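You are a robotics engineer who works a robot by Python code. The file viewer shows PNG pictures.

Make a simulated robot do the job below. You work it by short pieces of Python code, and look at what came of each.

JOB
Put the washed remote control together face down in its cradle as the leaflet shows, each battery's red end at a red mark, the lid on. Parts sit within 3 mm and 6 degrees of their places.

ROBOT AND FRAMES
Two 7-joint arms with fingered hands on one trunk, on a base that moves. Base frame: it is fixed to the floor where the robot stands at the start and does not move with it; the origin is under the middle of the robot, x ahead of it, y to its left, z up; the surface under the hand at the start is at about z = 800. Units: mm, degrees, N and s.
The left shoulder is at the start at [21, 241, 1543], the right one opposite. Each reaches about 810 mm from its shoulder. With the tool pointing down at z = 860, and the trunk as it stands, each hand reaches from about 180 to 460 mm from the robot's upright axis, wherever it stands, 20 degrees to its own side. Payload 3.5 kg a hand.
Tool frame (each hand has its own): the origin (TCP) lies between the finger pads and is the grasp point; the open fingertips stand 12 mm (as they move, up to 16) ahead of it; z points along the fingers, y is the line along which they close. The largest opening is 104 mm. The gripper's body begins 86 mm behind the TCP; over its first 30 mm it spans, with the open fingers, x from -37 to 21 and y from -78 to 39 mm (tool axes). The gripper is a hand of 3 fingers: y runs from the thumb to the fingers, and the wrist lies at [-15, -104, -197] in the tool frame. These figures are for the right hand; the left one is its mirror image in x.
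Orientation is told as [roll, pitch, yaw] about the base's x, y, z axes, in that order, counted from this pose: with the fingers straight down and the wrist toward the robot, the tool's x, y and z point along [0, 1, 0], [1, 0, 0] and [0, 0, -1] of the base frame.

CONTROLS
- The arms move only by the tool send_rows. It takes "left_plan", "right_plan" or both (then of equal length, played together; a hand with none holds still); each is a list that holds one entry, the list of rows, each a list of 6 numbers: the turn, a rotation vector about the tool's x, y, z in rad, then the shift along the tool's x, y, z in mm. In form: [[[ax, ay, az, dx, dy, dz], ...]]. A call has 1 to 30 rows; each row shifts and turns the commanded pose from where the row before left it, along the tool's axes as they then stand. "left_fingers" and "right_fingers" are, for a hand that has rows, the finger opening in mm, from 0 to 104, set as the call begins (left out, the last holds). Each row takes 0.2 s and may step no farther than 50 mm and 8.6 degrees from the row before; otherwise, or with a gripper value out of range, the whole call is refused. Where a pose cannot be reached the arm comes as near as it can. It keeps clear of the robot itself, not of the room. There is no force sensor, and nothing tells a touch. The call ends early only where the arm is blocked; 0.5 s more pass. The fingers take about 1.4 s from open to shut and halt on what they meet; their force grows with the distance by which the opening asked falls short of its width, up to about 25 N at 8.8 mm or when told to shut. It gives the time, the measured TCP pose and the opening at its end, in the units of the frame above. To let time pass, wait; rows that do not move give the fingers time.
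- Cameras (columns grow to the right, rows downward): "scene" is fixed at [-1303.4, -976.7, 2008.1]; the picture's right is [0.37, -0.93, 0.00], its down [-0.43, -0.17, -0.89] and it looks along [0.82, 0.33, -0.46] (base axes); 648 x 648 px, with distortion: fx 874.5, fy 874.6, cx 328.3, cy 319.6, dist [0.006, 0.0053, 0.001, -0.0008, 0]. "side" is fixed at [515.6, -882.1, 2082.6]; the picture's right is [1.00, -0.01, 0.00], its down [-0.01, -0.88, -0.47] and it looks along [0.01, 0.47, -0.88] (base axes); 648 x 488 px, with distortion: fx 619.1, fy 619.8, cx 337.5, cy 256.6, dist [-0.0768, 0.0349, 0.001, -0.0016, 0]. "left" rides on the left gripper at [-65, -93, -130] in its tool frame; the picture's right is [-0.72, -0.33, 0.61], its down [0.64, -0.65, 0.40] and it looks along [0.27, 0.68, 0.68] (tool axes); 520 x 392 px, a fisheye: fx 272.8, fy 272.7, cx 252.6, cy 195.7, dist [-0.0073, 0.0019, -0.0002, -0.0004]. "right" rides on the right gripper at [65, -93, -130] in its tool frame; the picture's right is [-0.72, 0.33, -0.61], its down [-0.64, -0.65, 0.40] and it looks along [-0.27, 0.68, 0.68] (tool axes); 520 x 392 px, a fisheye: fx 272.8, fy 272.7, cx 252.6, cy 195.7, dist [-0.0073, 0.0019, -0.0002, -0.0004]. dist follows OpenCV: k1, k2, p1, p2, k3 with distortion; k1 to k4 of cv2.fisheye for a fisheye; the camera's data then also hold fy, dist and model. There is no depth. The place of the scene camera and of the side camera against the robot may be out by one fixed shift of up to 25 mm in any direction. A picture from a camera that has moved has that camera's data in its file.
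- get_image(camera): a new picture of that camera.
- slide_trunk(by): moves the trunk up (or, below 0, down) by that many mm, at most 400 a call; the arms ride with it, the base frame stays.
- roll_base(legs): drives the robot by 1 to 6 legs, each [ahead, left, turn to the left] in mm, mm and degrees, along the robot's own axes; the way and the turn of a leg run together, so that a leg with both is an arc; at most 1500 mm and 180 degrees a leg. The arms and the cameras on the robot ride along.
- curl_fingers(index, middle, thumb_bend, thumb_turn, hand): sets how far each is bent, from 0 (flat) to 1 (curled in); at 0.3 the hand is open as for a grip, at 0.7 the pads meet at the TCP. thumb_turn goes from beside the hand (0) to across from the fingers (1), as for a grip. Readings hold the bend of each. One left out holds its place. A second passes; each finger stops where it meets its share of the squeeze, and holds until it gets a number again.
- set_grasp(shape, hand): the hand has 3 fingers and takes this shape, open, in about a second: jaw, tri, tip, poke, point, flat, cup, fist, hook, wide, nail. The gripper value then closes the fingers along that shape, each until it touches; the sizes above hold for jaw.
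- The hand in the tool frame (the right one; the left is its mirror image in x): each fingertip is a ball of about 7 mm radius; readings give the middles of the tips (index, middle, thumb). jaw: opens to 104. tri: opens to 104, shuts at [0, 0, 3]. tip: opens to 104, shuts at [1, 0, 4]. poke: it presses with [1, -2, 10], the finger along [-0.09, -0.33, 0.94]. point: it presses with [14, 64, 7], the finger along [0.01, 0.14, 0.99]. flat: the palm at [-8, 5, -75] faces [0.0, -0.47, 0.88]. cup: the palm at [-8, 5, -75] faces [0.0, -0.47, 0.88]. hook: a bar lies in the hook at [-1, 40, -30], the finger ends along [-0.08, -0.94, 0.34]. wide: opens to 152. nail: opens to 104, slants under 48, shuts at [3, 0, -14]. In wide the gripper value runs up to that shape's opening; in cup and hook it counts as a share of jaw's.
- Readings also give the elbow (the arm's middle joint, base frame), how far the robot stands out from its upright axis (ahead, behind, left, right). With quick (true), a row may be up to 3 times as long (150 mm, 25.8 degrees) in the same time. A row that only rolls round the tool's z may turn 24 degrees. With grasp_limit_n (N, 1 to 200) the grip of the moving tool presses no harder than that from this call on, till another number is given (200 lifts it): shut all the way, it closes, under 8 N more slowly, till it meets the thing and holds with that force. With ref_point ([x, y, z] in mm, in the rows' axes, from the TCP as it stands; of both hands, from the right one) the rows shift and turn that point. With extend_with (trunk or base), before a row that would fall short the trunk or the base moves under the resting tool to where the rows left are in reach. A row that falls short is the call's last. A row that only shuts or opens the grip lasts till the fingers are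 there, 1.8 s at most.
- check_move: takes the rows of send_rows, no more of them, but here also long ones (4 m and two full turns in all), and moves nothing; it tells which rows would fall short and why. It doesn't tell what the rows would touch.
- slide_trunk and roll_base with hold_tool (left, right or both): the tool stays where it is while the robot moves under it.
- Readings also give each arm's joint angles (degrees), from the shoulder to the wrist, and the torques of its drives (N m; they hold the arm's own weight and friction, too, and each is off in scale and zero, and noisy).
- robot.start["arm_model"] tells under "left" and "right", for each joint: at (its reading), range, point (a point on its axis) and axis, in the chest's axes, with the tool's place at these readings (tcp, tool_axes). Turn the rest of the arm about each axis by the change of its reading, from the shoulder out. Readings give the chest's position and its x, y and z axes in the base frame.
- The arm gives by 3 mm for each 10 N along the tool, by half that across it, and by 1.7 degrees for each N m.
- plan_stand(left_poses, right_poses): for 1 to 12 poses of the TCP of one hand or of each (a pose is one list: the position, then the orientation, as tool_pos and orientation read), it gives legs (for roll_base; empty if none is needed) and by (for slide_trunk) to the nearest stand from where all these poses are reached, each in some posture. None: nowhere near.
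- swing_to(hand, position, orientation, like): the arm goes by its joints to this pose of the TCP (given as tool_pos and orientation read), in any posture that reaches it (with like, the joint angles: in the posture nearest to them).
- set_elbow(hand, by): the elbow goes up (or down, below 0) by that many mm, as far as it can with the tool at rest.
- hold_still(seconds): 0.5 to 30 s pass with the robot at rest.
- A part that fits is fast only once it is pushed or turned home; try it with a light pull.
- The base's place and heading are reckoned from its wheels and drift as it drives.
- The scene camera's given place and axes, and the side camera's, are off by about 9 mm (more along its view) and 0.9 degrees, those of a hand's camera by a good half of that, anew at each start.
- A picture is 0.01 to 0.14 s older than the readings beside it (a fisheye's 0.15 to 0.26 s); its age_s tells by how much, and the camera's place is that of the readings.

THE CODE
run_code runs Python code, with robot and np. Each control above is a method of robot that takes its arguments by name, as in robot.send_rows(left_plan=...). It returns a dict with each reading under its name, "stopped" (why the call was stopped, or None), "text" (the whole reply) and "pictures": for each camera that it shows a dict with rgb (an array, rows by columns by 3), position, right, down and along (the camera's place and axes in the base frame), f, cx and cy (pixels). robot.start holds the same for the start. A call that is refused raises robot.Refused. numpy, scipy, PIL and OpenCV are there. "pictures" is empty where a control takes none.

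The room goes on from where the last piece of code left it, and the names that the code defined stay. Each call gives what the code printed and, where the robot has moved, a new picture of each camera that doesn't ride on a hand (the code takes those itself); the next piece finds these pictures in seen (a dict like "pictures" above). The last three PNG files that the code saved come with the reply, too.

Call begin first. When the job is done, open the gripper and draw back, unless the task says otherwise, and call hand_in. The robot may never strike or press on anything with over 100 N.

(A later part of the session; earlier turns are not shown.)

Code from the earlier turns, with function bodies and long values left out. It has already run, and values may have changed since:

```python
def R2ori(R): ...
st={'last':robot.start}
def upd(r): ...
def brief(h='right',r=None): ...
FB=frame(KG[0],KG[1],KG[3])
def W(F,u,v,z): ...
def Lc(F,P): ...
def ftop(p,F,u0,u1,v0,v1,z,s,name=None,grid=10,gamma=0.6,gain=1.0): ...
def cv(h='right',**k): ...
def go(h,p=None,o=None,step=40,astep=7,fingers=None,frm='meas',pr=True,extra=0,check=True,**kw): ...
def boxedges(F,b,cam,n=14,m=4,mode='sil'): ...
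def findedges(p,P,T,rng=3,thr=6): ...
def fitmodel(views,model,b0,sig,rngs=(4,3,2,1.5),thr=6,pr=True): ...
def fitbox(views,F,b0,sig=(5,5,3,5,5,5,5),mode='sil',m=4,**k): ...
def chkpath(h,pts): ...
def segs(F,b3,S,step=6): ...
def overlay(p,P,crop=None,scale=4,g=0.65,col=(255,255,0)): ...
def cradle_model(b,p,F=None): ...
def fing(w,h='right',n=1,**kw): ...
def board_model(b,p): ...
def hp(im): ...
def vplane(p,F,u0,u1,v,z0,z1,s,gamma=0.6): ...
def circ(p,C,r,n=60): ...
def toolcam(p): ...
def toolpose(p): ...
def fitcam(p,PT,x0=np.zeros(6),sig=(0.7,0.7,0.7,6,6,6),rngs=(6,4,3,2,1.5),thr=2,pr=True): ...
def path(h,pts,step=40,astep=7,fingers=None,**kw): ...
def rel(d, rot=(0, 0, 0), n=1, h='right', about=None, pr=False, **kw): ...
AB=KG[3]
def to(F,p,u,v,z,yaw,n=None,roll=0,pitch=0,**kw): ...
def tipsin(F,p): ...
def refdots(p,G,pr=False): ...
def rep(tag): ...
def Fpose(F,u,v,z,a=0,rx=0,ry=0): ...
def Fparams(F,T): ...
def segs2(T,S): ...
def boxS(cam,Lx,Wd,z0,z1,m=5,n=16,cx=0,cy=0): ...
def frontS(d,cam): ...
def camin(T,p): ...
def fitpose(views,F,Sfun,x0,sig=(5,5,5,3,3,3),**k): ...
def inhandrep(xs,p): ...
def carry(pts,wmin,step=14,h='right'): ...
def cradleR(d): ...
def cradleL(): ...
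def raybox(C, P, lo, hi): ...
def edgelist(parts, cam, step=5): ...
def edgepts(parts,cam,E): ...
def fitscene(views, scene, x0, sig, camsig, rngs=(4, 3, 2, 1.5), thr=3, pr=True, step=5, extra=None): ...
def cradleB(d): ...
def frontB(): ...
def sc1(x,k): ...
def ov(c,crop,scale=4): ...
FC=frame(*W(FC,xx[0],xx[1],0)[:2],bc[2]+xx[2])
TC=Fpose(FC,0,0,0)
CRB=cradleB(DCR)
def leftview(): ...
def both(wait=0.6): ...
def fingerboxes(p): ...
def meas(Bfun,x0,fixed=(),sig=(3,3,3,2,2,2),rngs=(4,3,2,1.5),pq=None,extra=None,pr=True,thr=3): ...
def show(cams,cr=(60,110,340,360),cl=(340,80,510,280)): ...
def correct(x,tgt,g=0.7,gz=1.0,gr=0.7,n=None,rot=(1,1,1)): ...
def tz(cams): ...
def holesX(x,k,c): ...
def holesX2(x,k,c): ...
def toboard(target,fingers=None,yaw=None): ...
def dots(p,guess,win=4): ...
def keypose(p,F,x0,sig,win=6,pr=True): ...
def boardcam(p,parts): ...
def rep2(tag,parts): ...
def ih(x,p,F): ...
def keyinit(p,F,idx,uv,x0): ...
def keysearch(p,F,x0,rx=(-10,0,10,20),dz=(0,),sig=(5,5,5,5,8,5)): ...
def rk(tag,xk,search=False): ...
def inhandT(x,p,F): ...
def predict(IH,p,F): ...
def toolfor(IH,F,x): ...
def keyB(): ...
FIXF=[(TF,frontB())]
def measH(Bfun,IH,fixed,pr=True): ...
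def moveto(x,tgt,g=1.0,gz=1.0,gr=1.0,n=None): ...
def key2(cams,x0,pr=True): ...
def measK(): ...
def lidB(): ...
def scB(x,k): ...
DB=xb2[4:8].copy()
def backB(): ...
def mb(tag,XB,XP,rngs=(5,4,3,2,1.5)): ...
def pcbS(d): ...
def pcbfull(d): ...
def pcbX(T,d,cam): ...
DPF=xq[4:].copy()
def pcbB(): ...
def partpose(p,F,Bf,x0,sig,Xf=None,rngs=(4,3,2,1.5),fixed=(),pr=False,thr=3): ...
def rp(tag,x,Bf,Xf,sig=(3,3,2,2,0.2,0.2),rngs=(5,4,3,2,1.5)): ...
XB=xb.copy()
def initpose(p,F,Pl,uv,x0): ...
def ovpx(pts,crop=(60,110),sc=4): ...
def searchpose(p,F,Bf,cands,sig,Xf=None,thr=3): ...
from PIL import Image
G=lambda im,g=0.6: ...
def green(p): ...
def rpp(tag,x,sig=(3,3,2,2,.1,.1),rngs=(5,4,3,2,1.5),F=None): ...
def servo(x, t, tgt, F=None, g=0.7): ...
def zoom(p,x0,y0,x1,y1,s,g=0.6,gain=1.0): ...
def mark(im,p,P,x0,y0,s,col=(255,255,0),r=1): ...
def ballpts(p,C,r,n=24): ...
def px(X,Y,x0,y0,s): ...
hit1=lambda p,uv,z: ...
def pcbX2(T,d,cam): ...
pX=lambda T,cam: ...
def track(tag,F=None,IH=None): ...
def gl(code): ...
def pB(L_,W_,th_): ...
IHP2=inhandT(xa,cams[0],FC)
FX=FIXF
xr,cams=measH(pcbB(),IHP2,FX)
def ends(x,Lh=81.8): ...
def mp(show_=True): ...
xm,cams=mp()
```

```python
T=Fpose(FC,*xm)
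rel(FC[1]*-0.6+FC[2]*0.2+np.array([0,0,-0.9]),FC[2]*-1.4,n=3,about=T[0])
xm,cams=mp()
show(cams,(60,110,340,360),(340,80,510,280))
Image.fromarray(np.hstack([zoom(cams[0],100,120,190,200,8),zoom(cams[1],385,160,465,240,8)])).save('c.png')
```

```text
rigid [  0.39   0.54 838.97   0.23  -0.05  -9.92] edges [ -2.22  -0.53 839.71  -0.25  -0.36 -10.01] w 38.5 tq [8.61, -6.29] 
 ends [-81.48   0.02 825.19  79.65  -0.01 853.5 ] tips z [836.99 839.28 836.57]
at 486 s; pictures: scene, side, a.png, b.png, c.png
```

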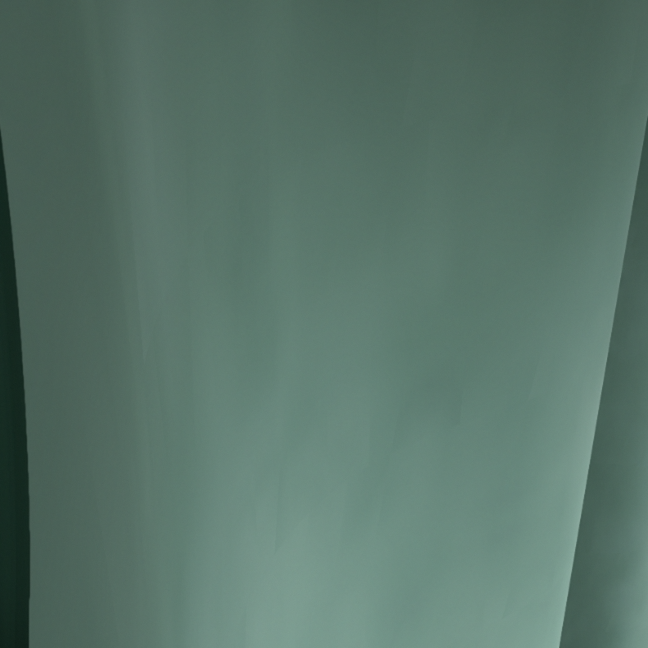

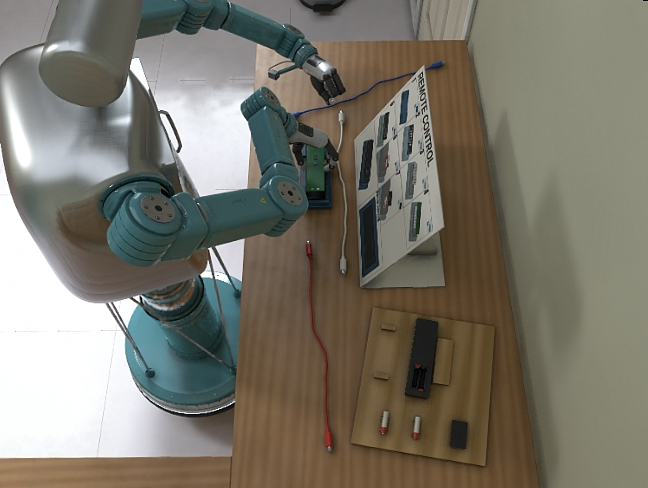

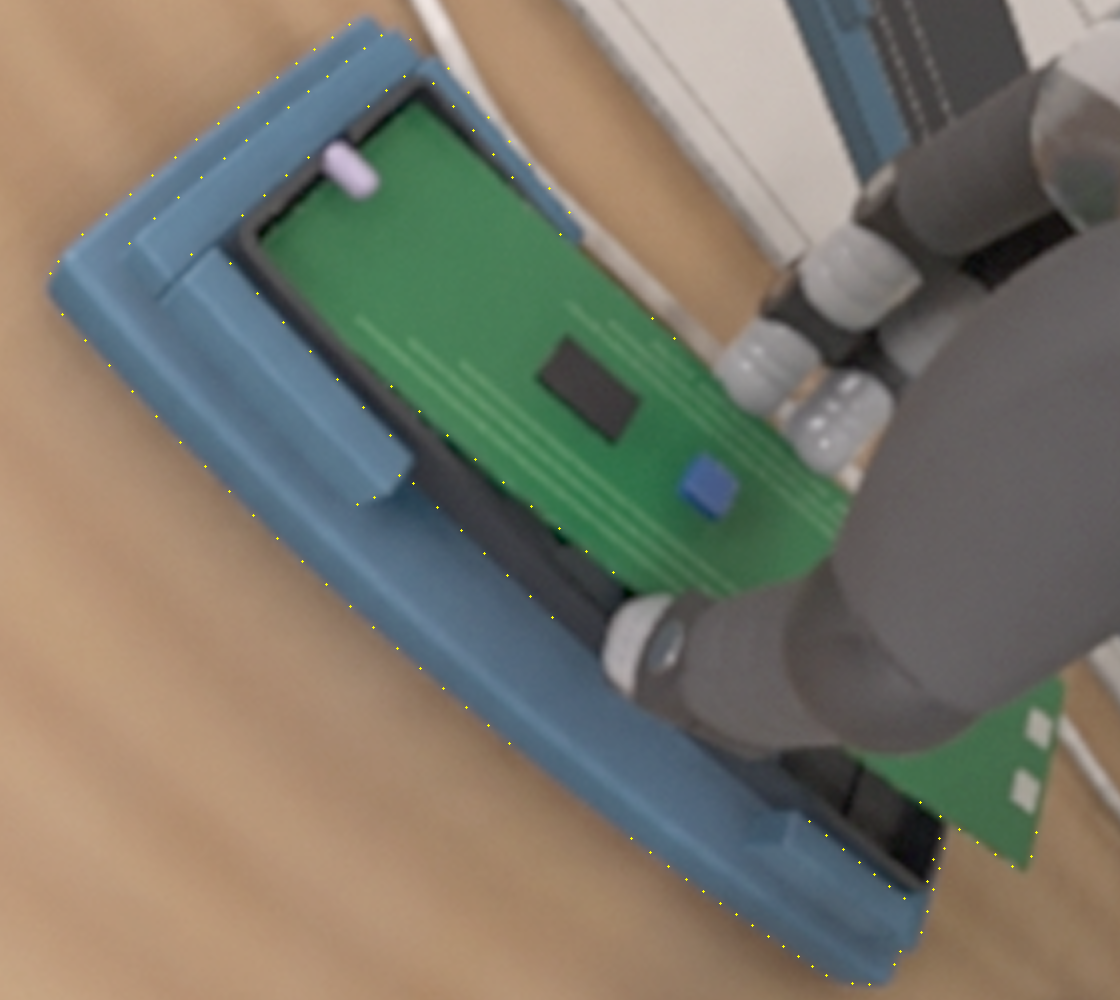

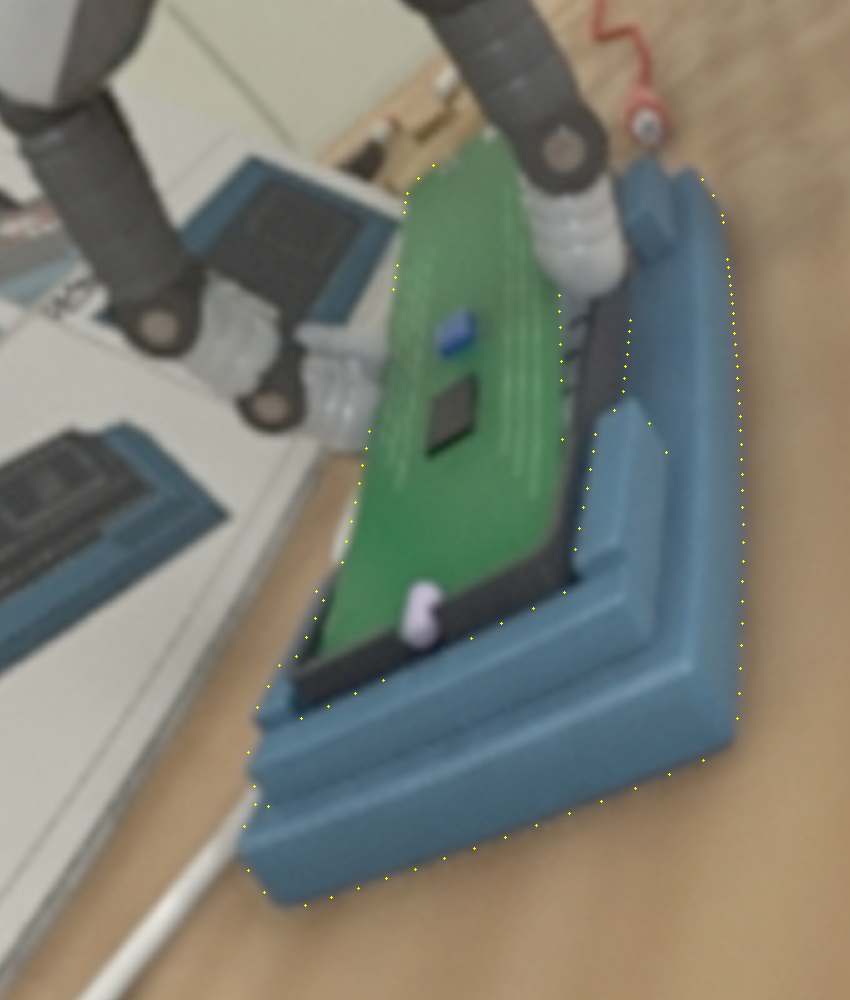

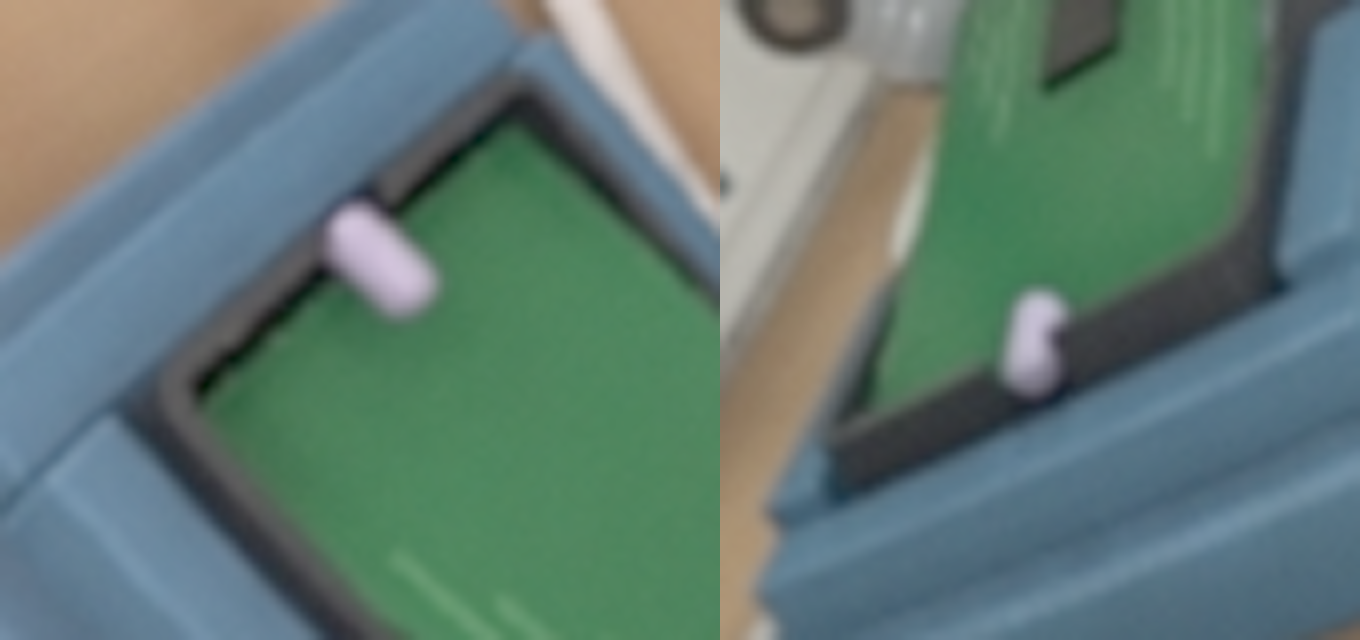

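```python
rel(FC[1]*-0.9+np.array([0,0,-0.3]),n=2)
xm,cams=mp()
print(ends(predict(IHP2,cams[0],FC)))
ftop(cams[0],FC,-95,95,-35,35,828.6,6,'b.png')
```

```text
rigid [ -0.41   0.21 838.87   0.19  -0.08  -9.97] edges [ -2.83  -0.69 839.29  -0.35  -0.45 -10.16] w 38.5 tq [8.35, -7.04] 
 ends [-82.16  -0.13 824.78  78.92  -0.36 853.37] tips z [836.86 839.17 836.48]
[[-80.97  -0.06 824.7 ]
 [ 80.16   0.47 853.03]]
at 487 s; pictures: scene, side, a.png, b.png
```

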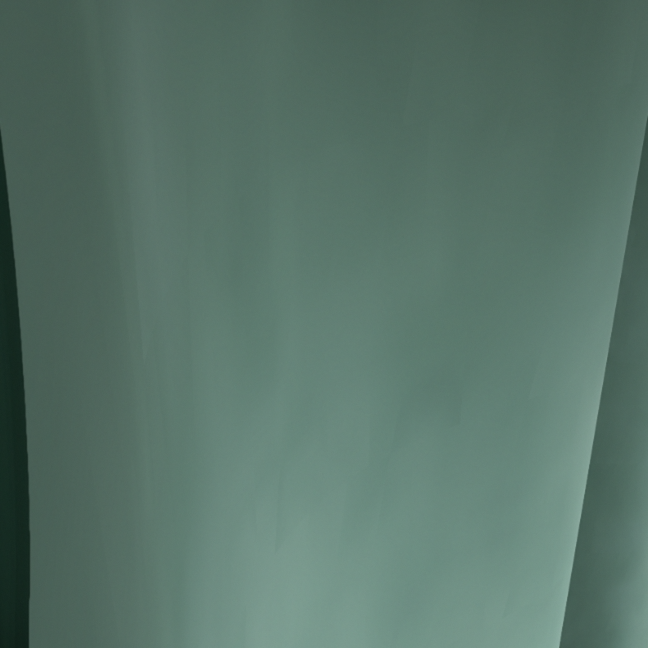

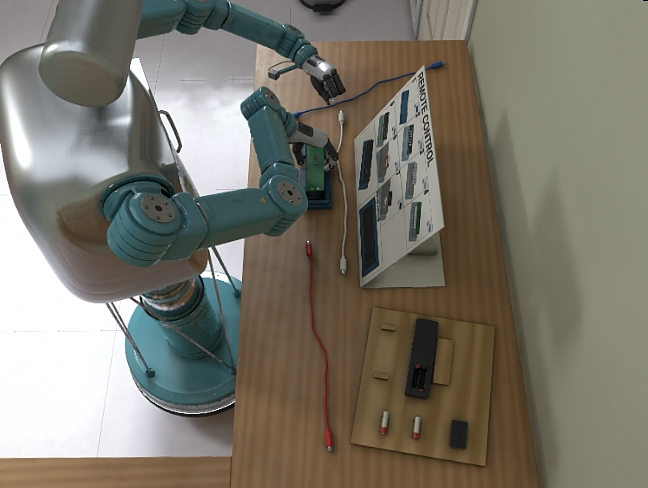

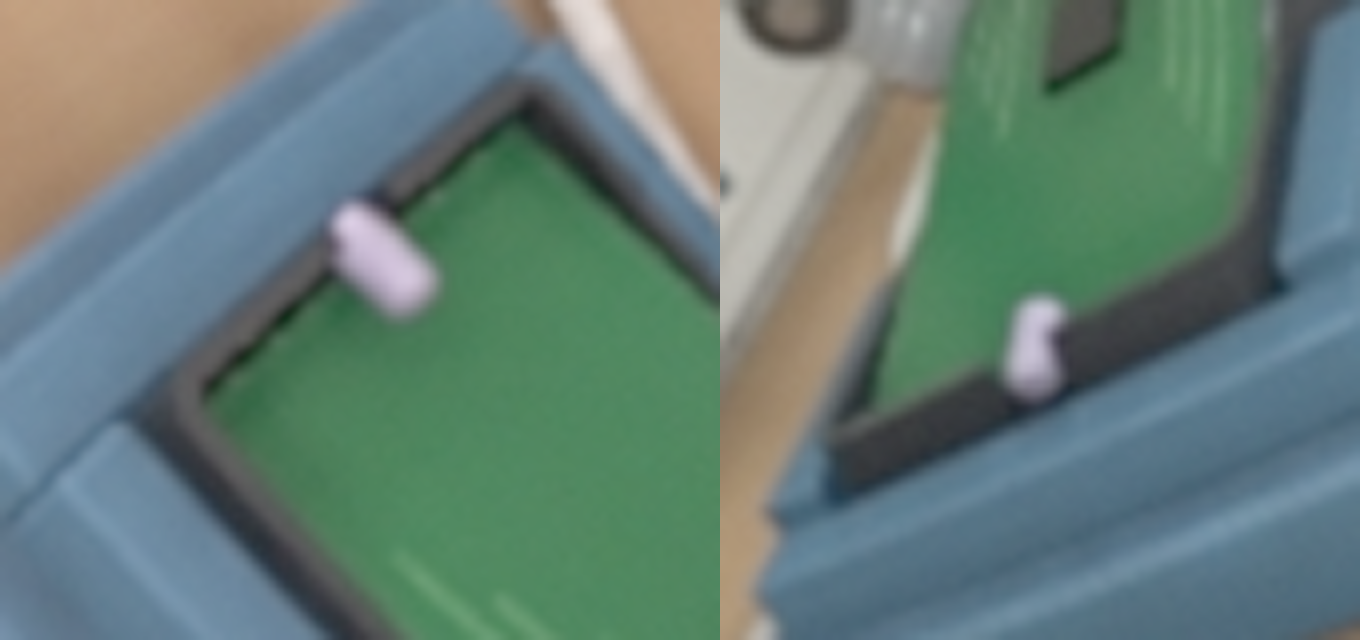

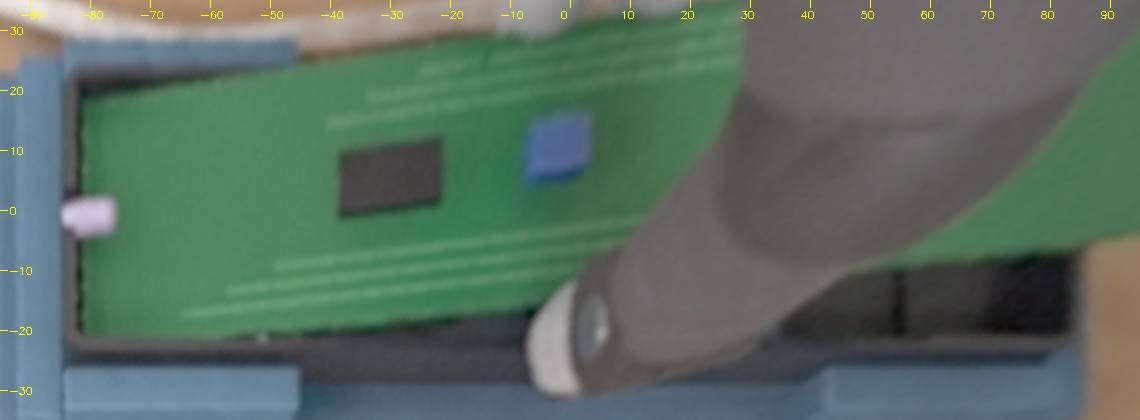

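```python
upd(robot.curl_fingers(index=0.49,middle=0.49,thumb_bend=0.50,hand='right'))
p,q=both()
Image.fromarray(zoom(p,60,110,340,360,4)).save('a.png');Image.fromarray(zoom(q,340,80,510,280,5)).save('b.png')
ftop(p,FC,-95,95,-35,35,828.6,6,'c.png')
```

```text
at 489 s; pictures: scene, side, a.png, b.png, c.png
```

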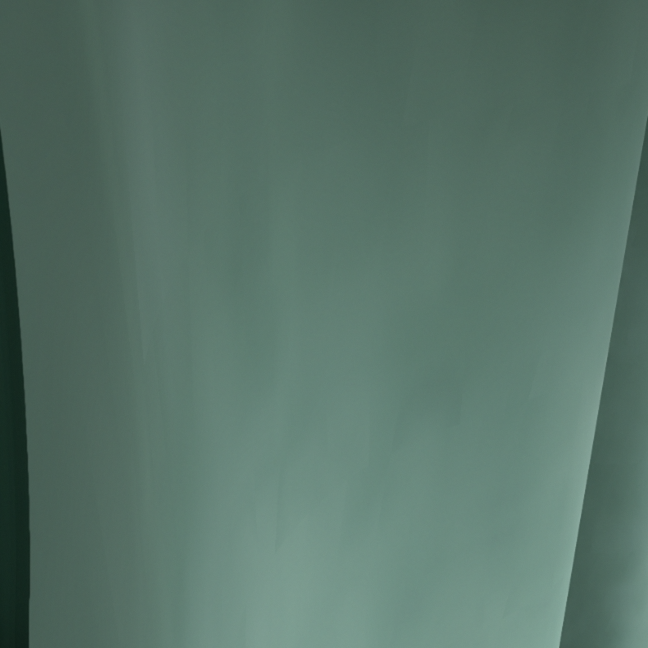

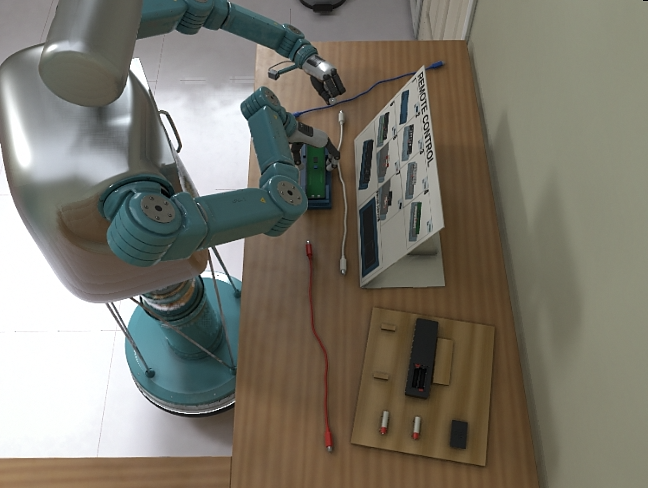

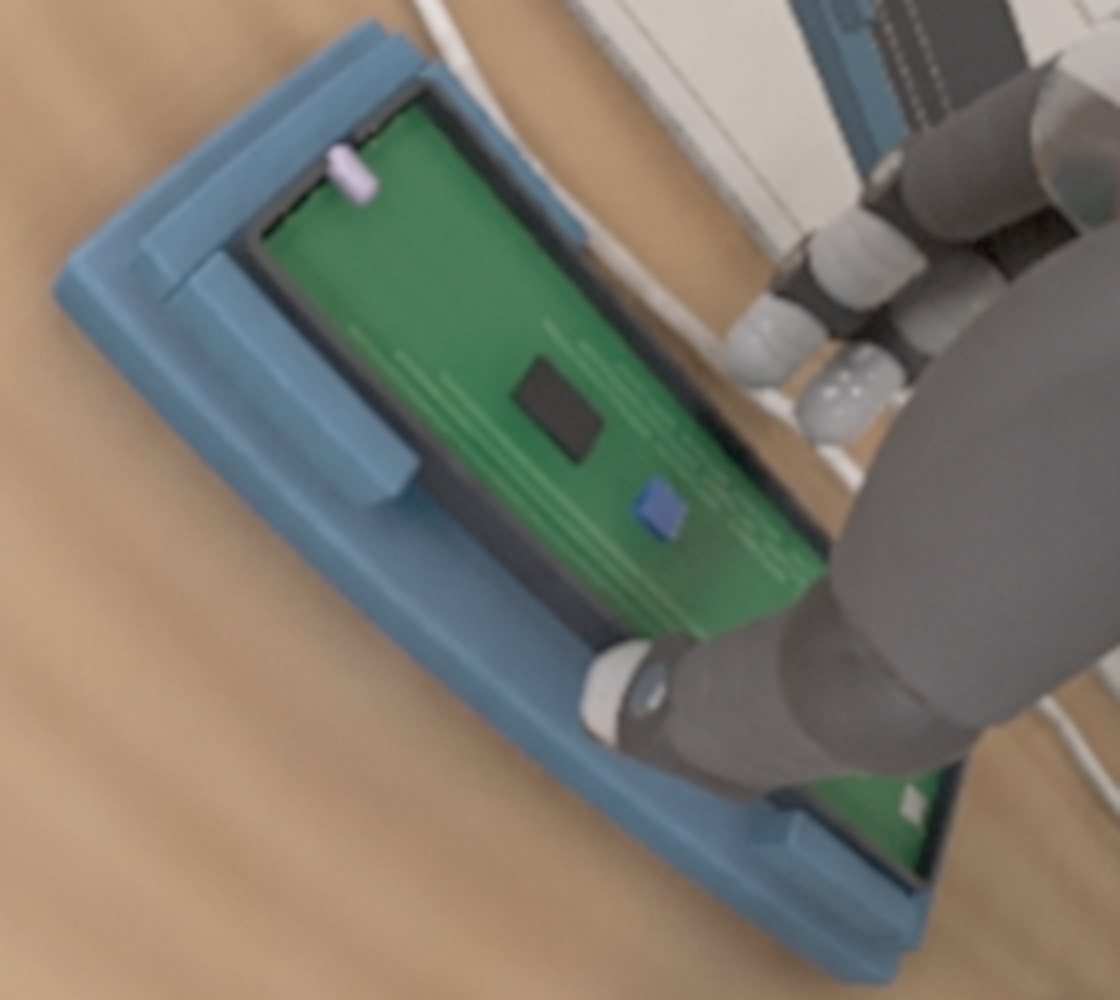

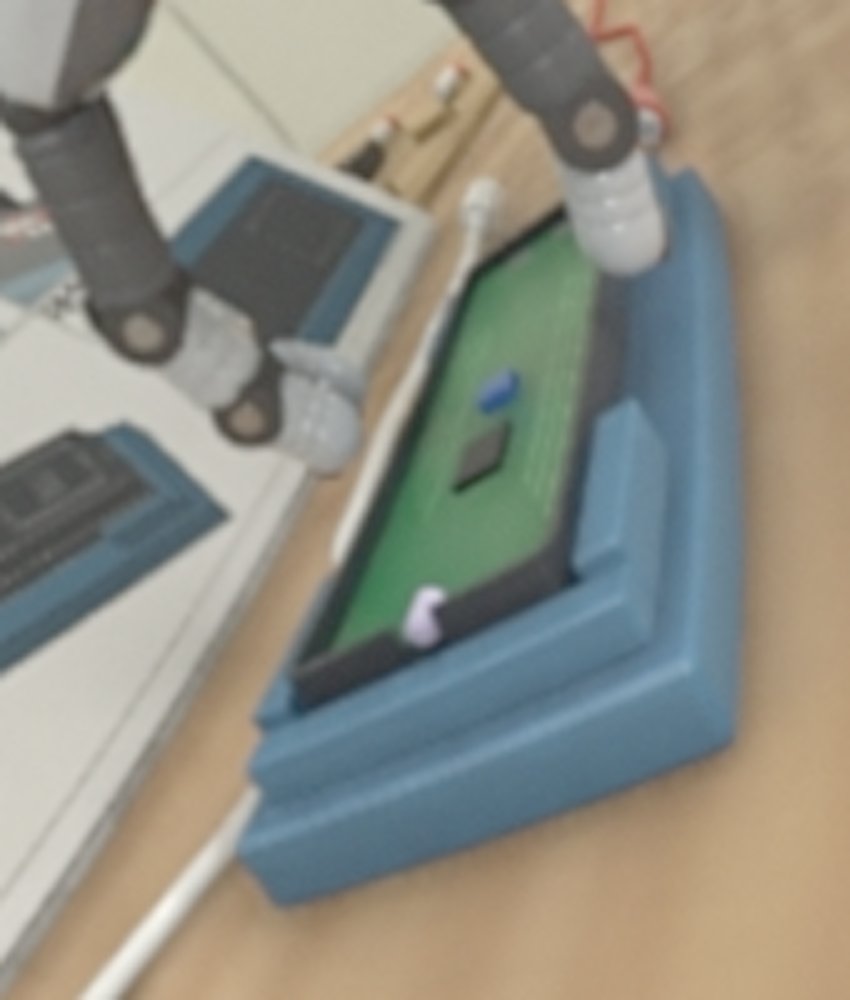

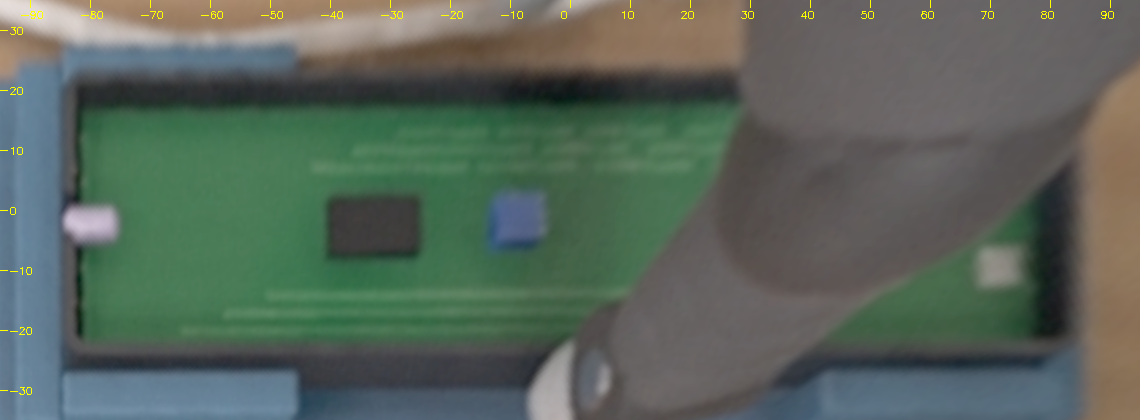

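```python
rel([0,0,22],n=4)
go('right',W(FC,0,-8,868),[0,0,0],step=10,astep=3)
p,q=both()
x,cams=meas(pcbB()[:1],[0.3,0,824.2,0,0,0],fixed=[],pq=(p,q),rngs=(2,1.5),pr=False) if False else (None,None)
_,cams=fitscene([p,q],lambda x,k:[(TC,CRB),*FIXF,fingerboxes(p)],np.zeros(0),np.zeros(0),[(0.08,0.7),(0.15,0.7)],rngs=(3,2,1.5),pr=False)
# chip, blue part and pads from both cameras
def feat(T,cam):
    Lx,Wd_,th,cu,cl,cw,ch,bu,bl,bw,bh,pu,pv,pl,pw=DPF
    S=boxS(cam,cl,cw,0,ch,1.5,4,cu)+boxS(cam,bl,bw,0,bh,1.5,2,bu)
    for s in (1,-1): S+=boxS(cam,pl,pw,0,0.3,1.5,2,pu,s*pv)
    return segs2(T,[(a,b,3) for a,b,n in S])
Image.fromarray(zoom(p,60,130,340,360,4)).save('a.png');Image.fromarray(zoom(q,340,80,510,280,5)).save('b.png')
ftop(cams[0],FC,-95,95,-35,35,824.2,6,'c.png')
```

```text
right t 491.2 pos [453.0, 47.1, 868.3] ori [-0.2, -0.6, -0.3] w 53.6 stopped None
at 492 s; pictures: scene, side, a.png, b.png, c.png
```

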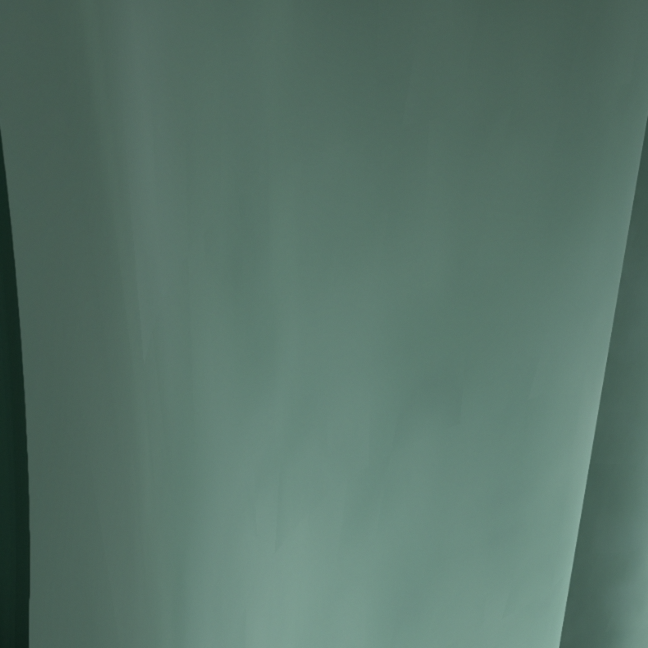

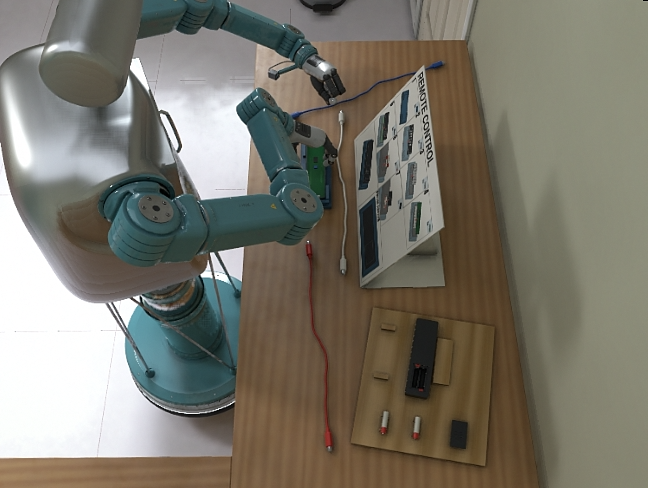

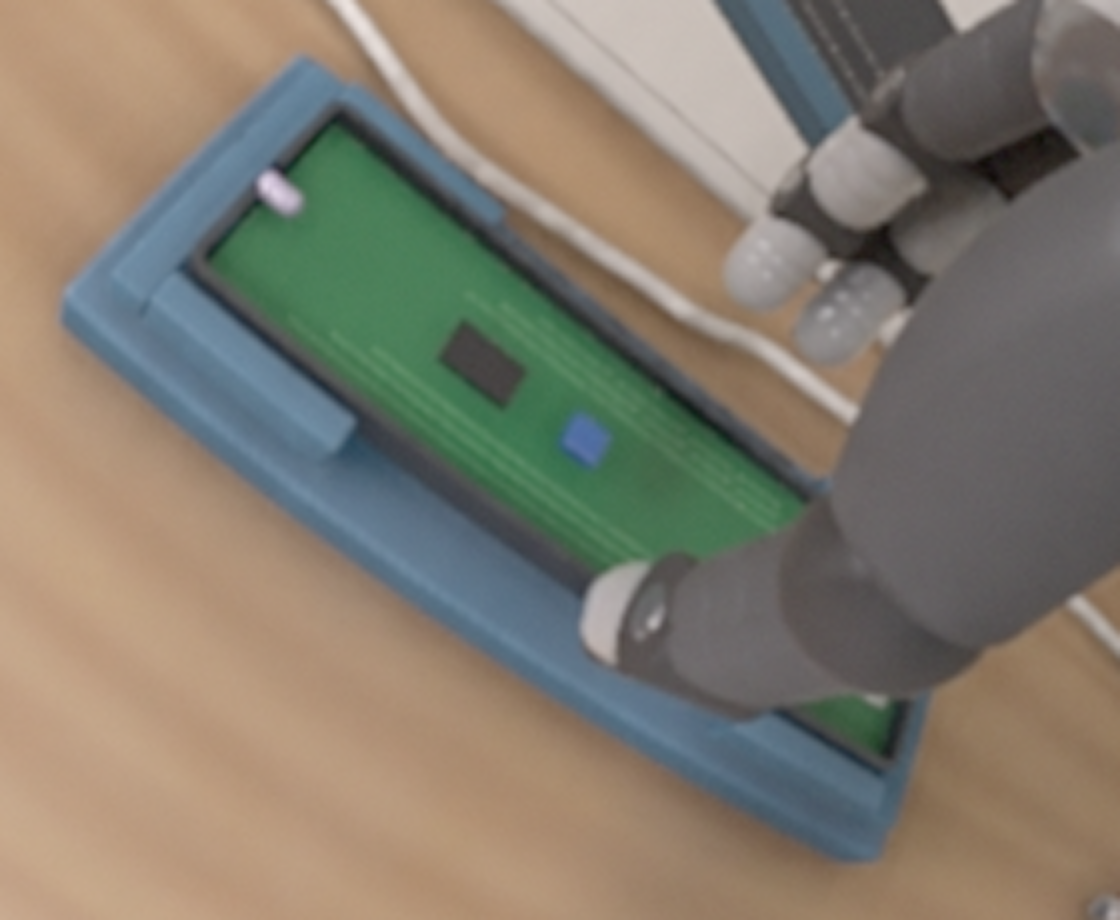

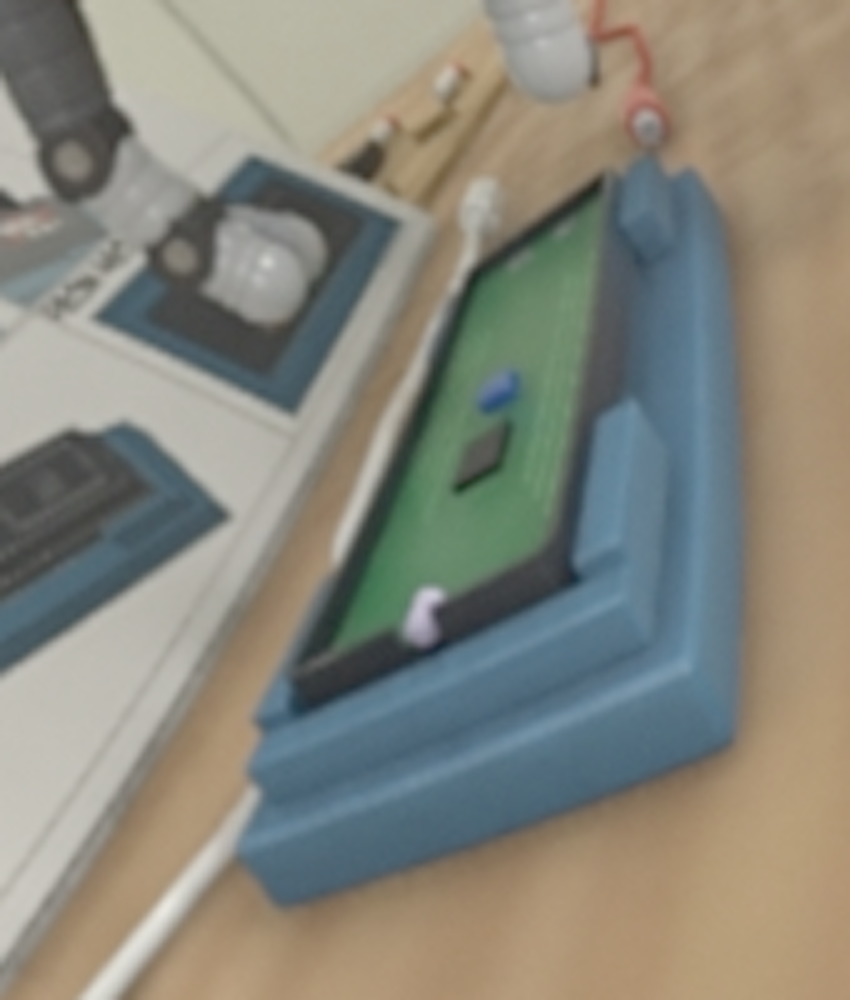

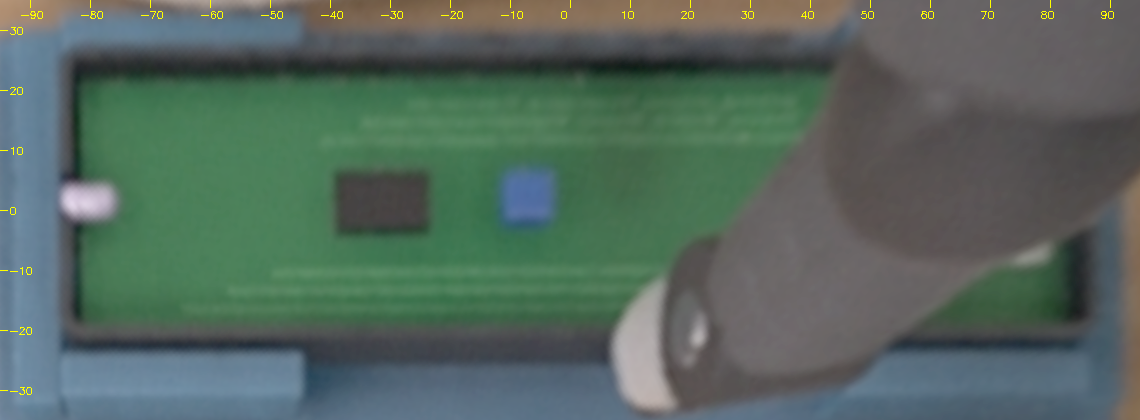

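```python
def featE(x,k,cam):
    T=Fpose(FC,*x);P_,D_=feat(T,camin(T,cam))
    us=np.arange(-75,76,6.0) if k==1 else np.arange(-75,44,6.0)
    E_=T[0]+np.c_[us,0*us+21.26,0*us]@T[1].T;D2=np.tile(T[1][:,0],(len(us),1))
    vs_=np.arange(-15,19,4.0) if k==1 else np.arange(-16,-10,2.0)
    E3=T[0]+np.c_[0*vs_+81.8,vs_,0*vs_]@T[1].T;D3=np.tile(T[1][:,1],(len(vs_),1))
    return np.vstack([P_,E_,E3]),np.vstack([D_,D2,D3])
x,cams=fitscene([p,q],lambda x,k:[(TC,CRB),*FIXF,fingerboxes(p)],[0.3,0.3,824.3,0,0,0],(1,1,2,1,2,2),[(0.08,0.7),(0.15,0.7)],rngs=(2,1.5,1.5),extra=featE)
print(ends(x))
show(cams,(60,130,340,360),(340,80,510,280))
```

```text
fit [  0.65   0.48 824.89   0.39  -0.6    0.1 ] sd [0.16 0.14 0.13 0.14 0.3  0.1 ] n 388 med 0.15
[[-81.14  -0.07 825.03]
 [ 82.45   1.04 824.76]]
at 492 s; pictures: a.png, b.png
```

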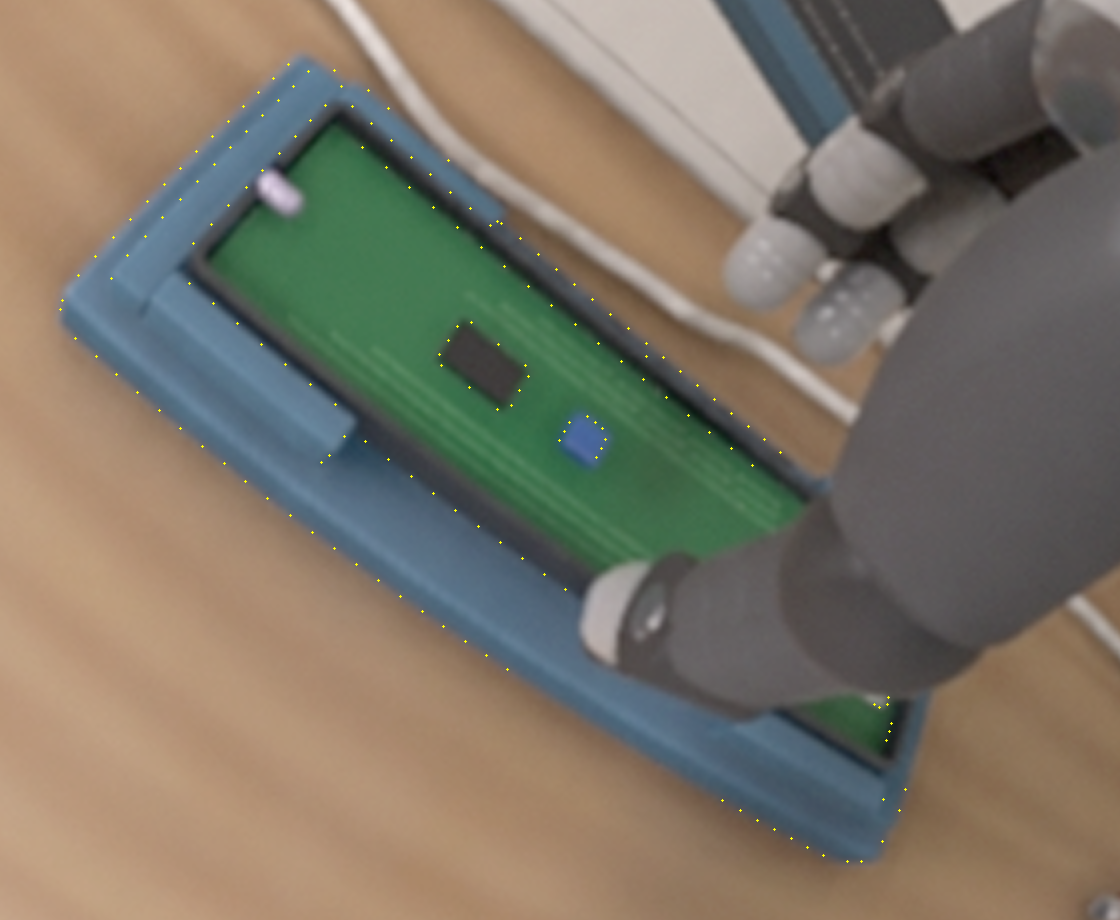

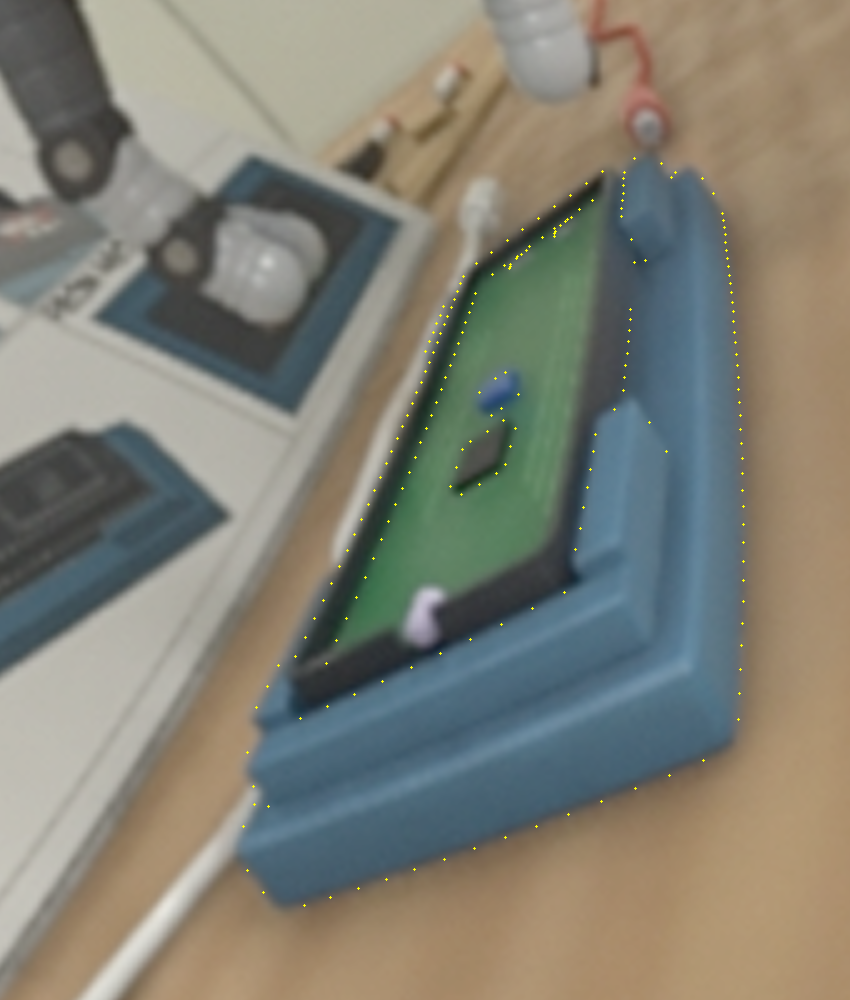

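```python
upd(robot.curl_fingers(index=0.46,middle=0.463,thumb_bend=0.495,hand='right'))
toboard(W(FB,5,-43,858),yaw=AB-2.1)
print(st['last']['right_fingertips'],st['last']['right_joint angles'],DB)
def rpb(tag,x,sig=(3,3,2,2,.1,.1),rngs=(5,4,3,2,1.5),F=None,Bf=None):
    F=F or FB;Bf=Bf or backB()
    p=cv(keep=False);x,c=partpose(p,F,Bf,x,sig,None,rngs)
    T=Fpose(F,*x);P,Rt=toolpose(p);t=(P+np.array(st['last']['right_fingertips'])@Rt.T-T[0])@T[1]
    print(tag,x,'tool',Lc(F,P),R2ori(Rt),'w',st['last']['right_width'],'tq',st['last']['right_joint torques'][:2],'\n   tips in part: thumb',t[2],'idx',t[0],'mid',t[1]);return c,x,t
c,XB,t=rpb('above',XB)
Image.fromarray(ov(c,(60,110,360,360))).save('a.png')
ftop(c,FB,-110,110,-90,10,826.5,5,'b.png',gain=1.6)
```

```text
right t 496.6 pos [685.2, -440.0, 855.0] ori [0.0, 0.3, -12.3] w 58.1 stopped None
[[6.7, 38.6, 4.3], [-10.8, 37.8, 3.5], [0.8, -35.2, 3.3]] [62.1, 75.6, -86.5, 98.8, 34.4, -50.9, 84.1] [169.49  47.93  15.8    0.78]
above [  1.29 -41.25 810.59  -1.88  -0.01  -0.  ] tool [  4.89 -42.88 853.09] [  0.08   0.18 -12.27] w 58.1 tq [6.01, 7.77] 
   tips in part: thumb [  2.91 -36.74  39.3 ] idx [-3.12 37.05 38.09] mid [14.38 36.28 38.87]
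at 497 s; pictures: scene, side, a.png, b.png
```

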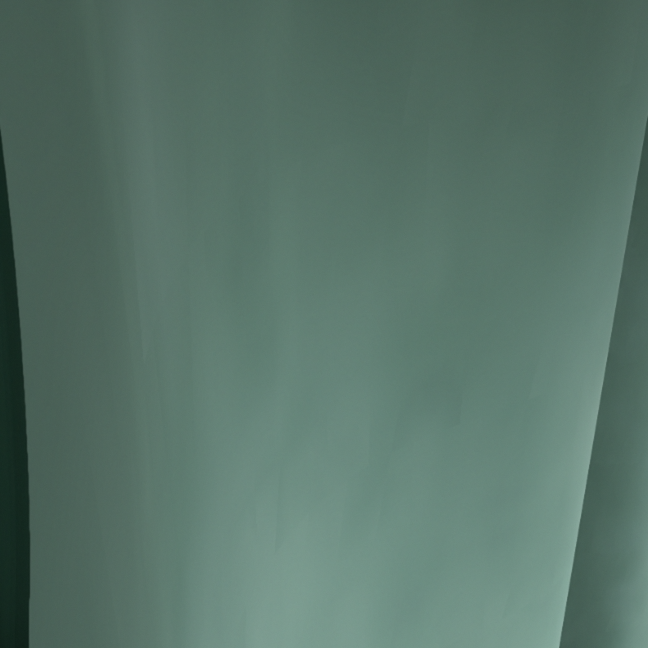

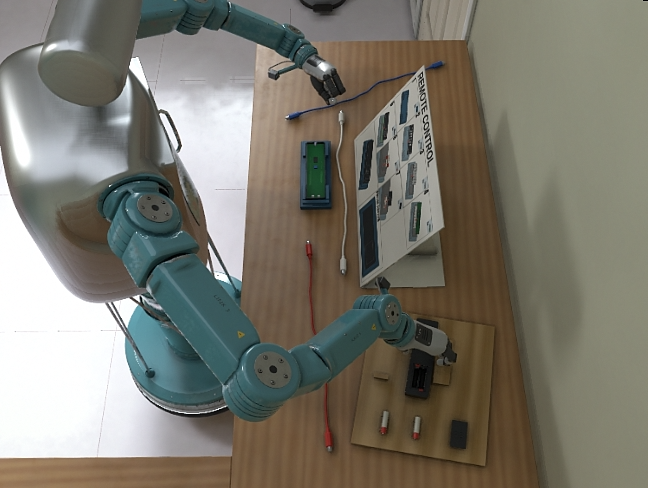

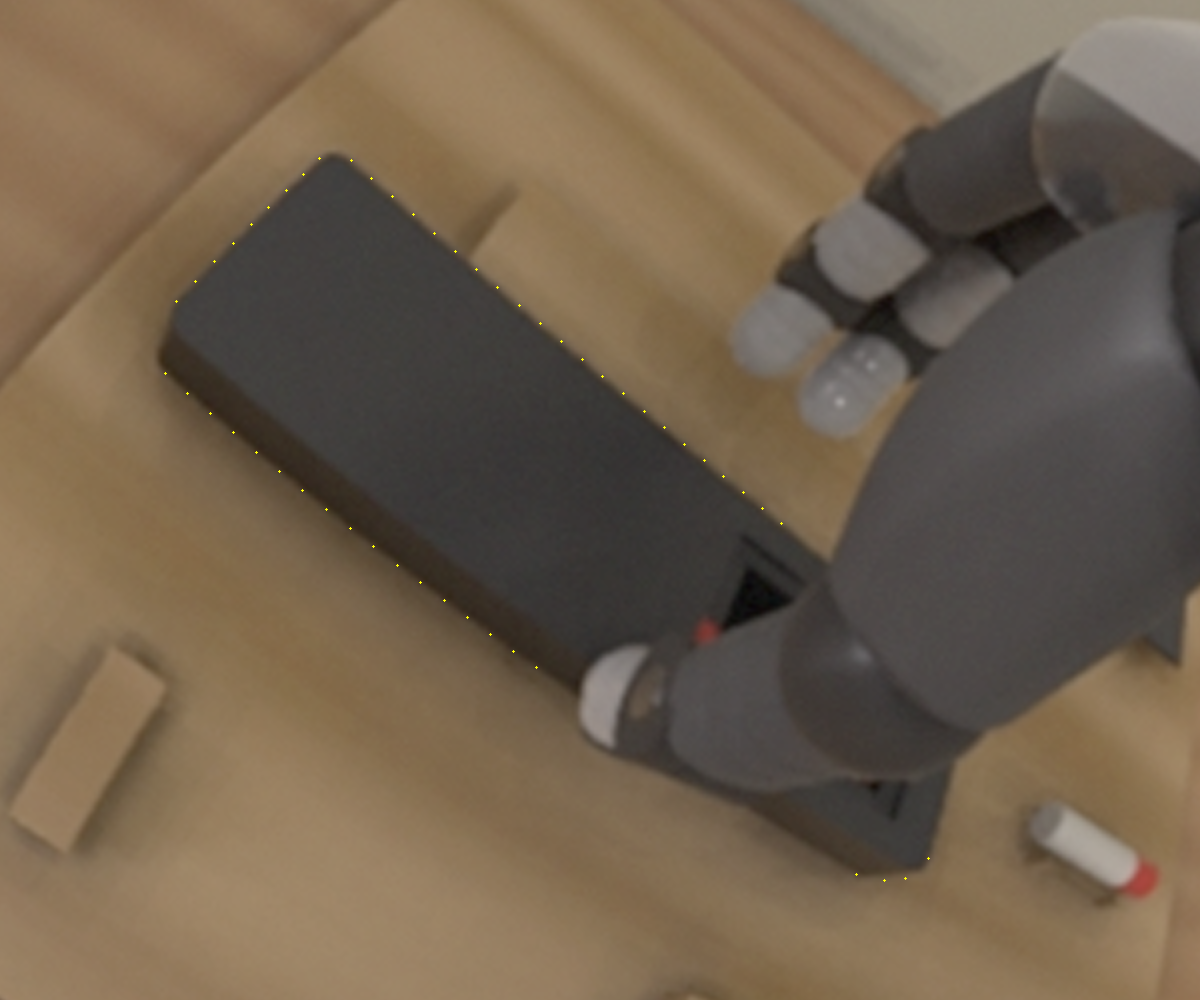

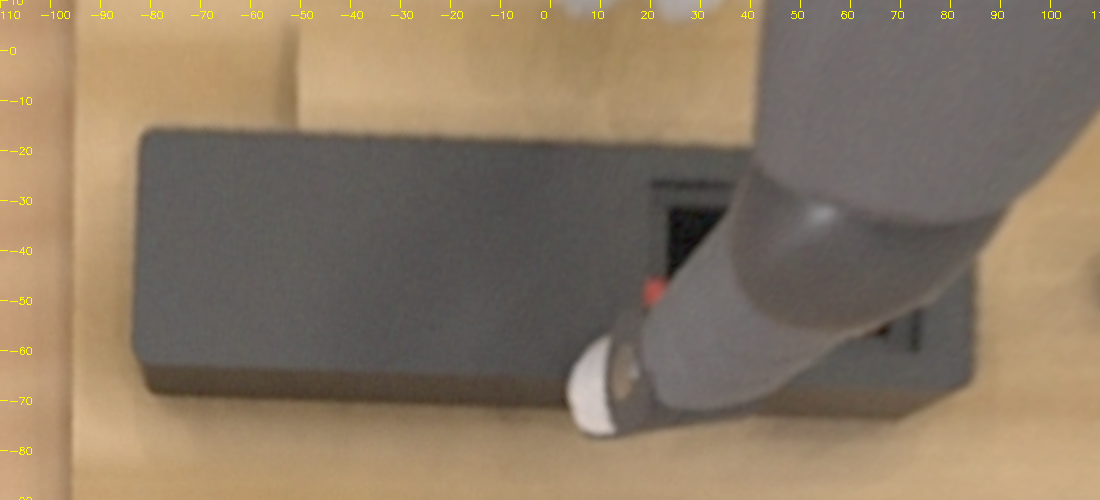

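```python
servo(XB,t,(3.5,-0.3,22),g=0.8)
c,XB,t=rpb('z22',XB)
servo(XB,t,(3.5,-0.3,14),g=0.6)
c,XB,t=rpb('z14',XB)
zz=((t[0][2]+t[1][2])/2+t[2][2])/2
servo(XB,t,(3.5,-0.3,zz+0.85*(11-zz)),g=0.5)
c,XB,t=rpb('z11',XB)
brief()
Image.fromarray(ov(c,(60,110,360,360))).save('a.png')
```

```text
z22 [  0.53 -40.99 812.47  -1.92  -0.02  -0.02] tool [  5.08 -42.13 839.11] [  0.08   0.16 -12.29] w 58.1 tq [6.71, 8.77] 
   tips in part: thumb [  3.87 -36.21  23.43] idx [-2.19 37.58 22.25] mid [15.31 36.82 23.02]
z14 [  0.45 -41.53 811.45  -1.87  -0.02  -0.03] tool [  4.56 -43.7  829.28] [  0.03   0.22 -12.21] w 58.1 tq [6.6, 9.07] 
   tips in part: thumb [  3.47 -37.26  14.65] idx [-2.62 36.52 13.4 ] mid [14.88 35.77 14.19]
z11 [  1.7  -40.56 811.04  -1.87  -0.03  -0.04] tool [  5.96 -42.59 826.69] [  0.     0.23 -12.23] w 58.1 tq [6.42, 8.67] 
   tips in part: thumb [  3.6  -37.12  12.47] idx [-2.46 36.67 11.22] mid [15.05 35.91 12.01]
right t 502.0 pos [684.6, -440.5, 825.1] ori [-0.1, 0.1, -12.3] w 58.1 stopped None
at 502 s; pictures: scene, side, a.png
```

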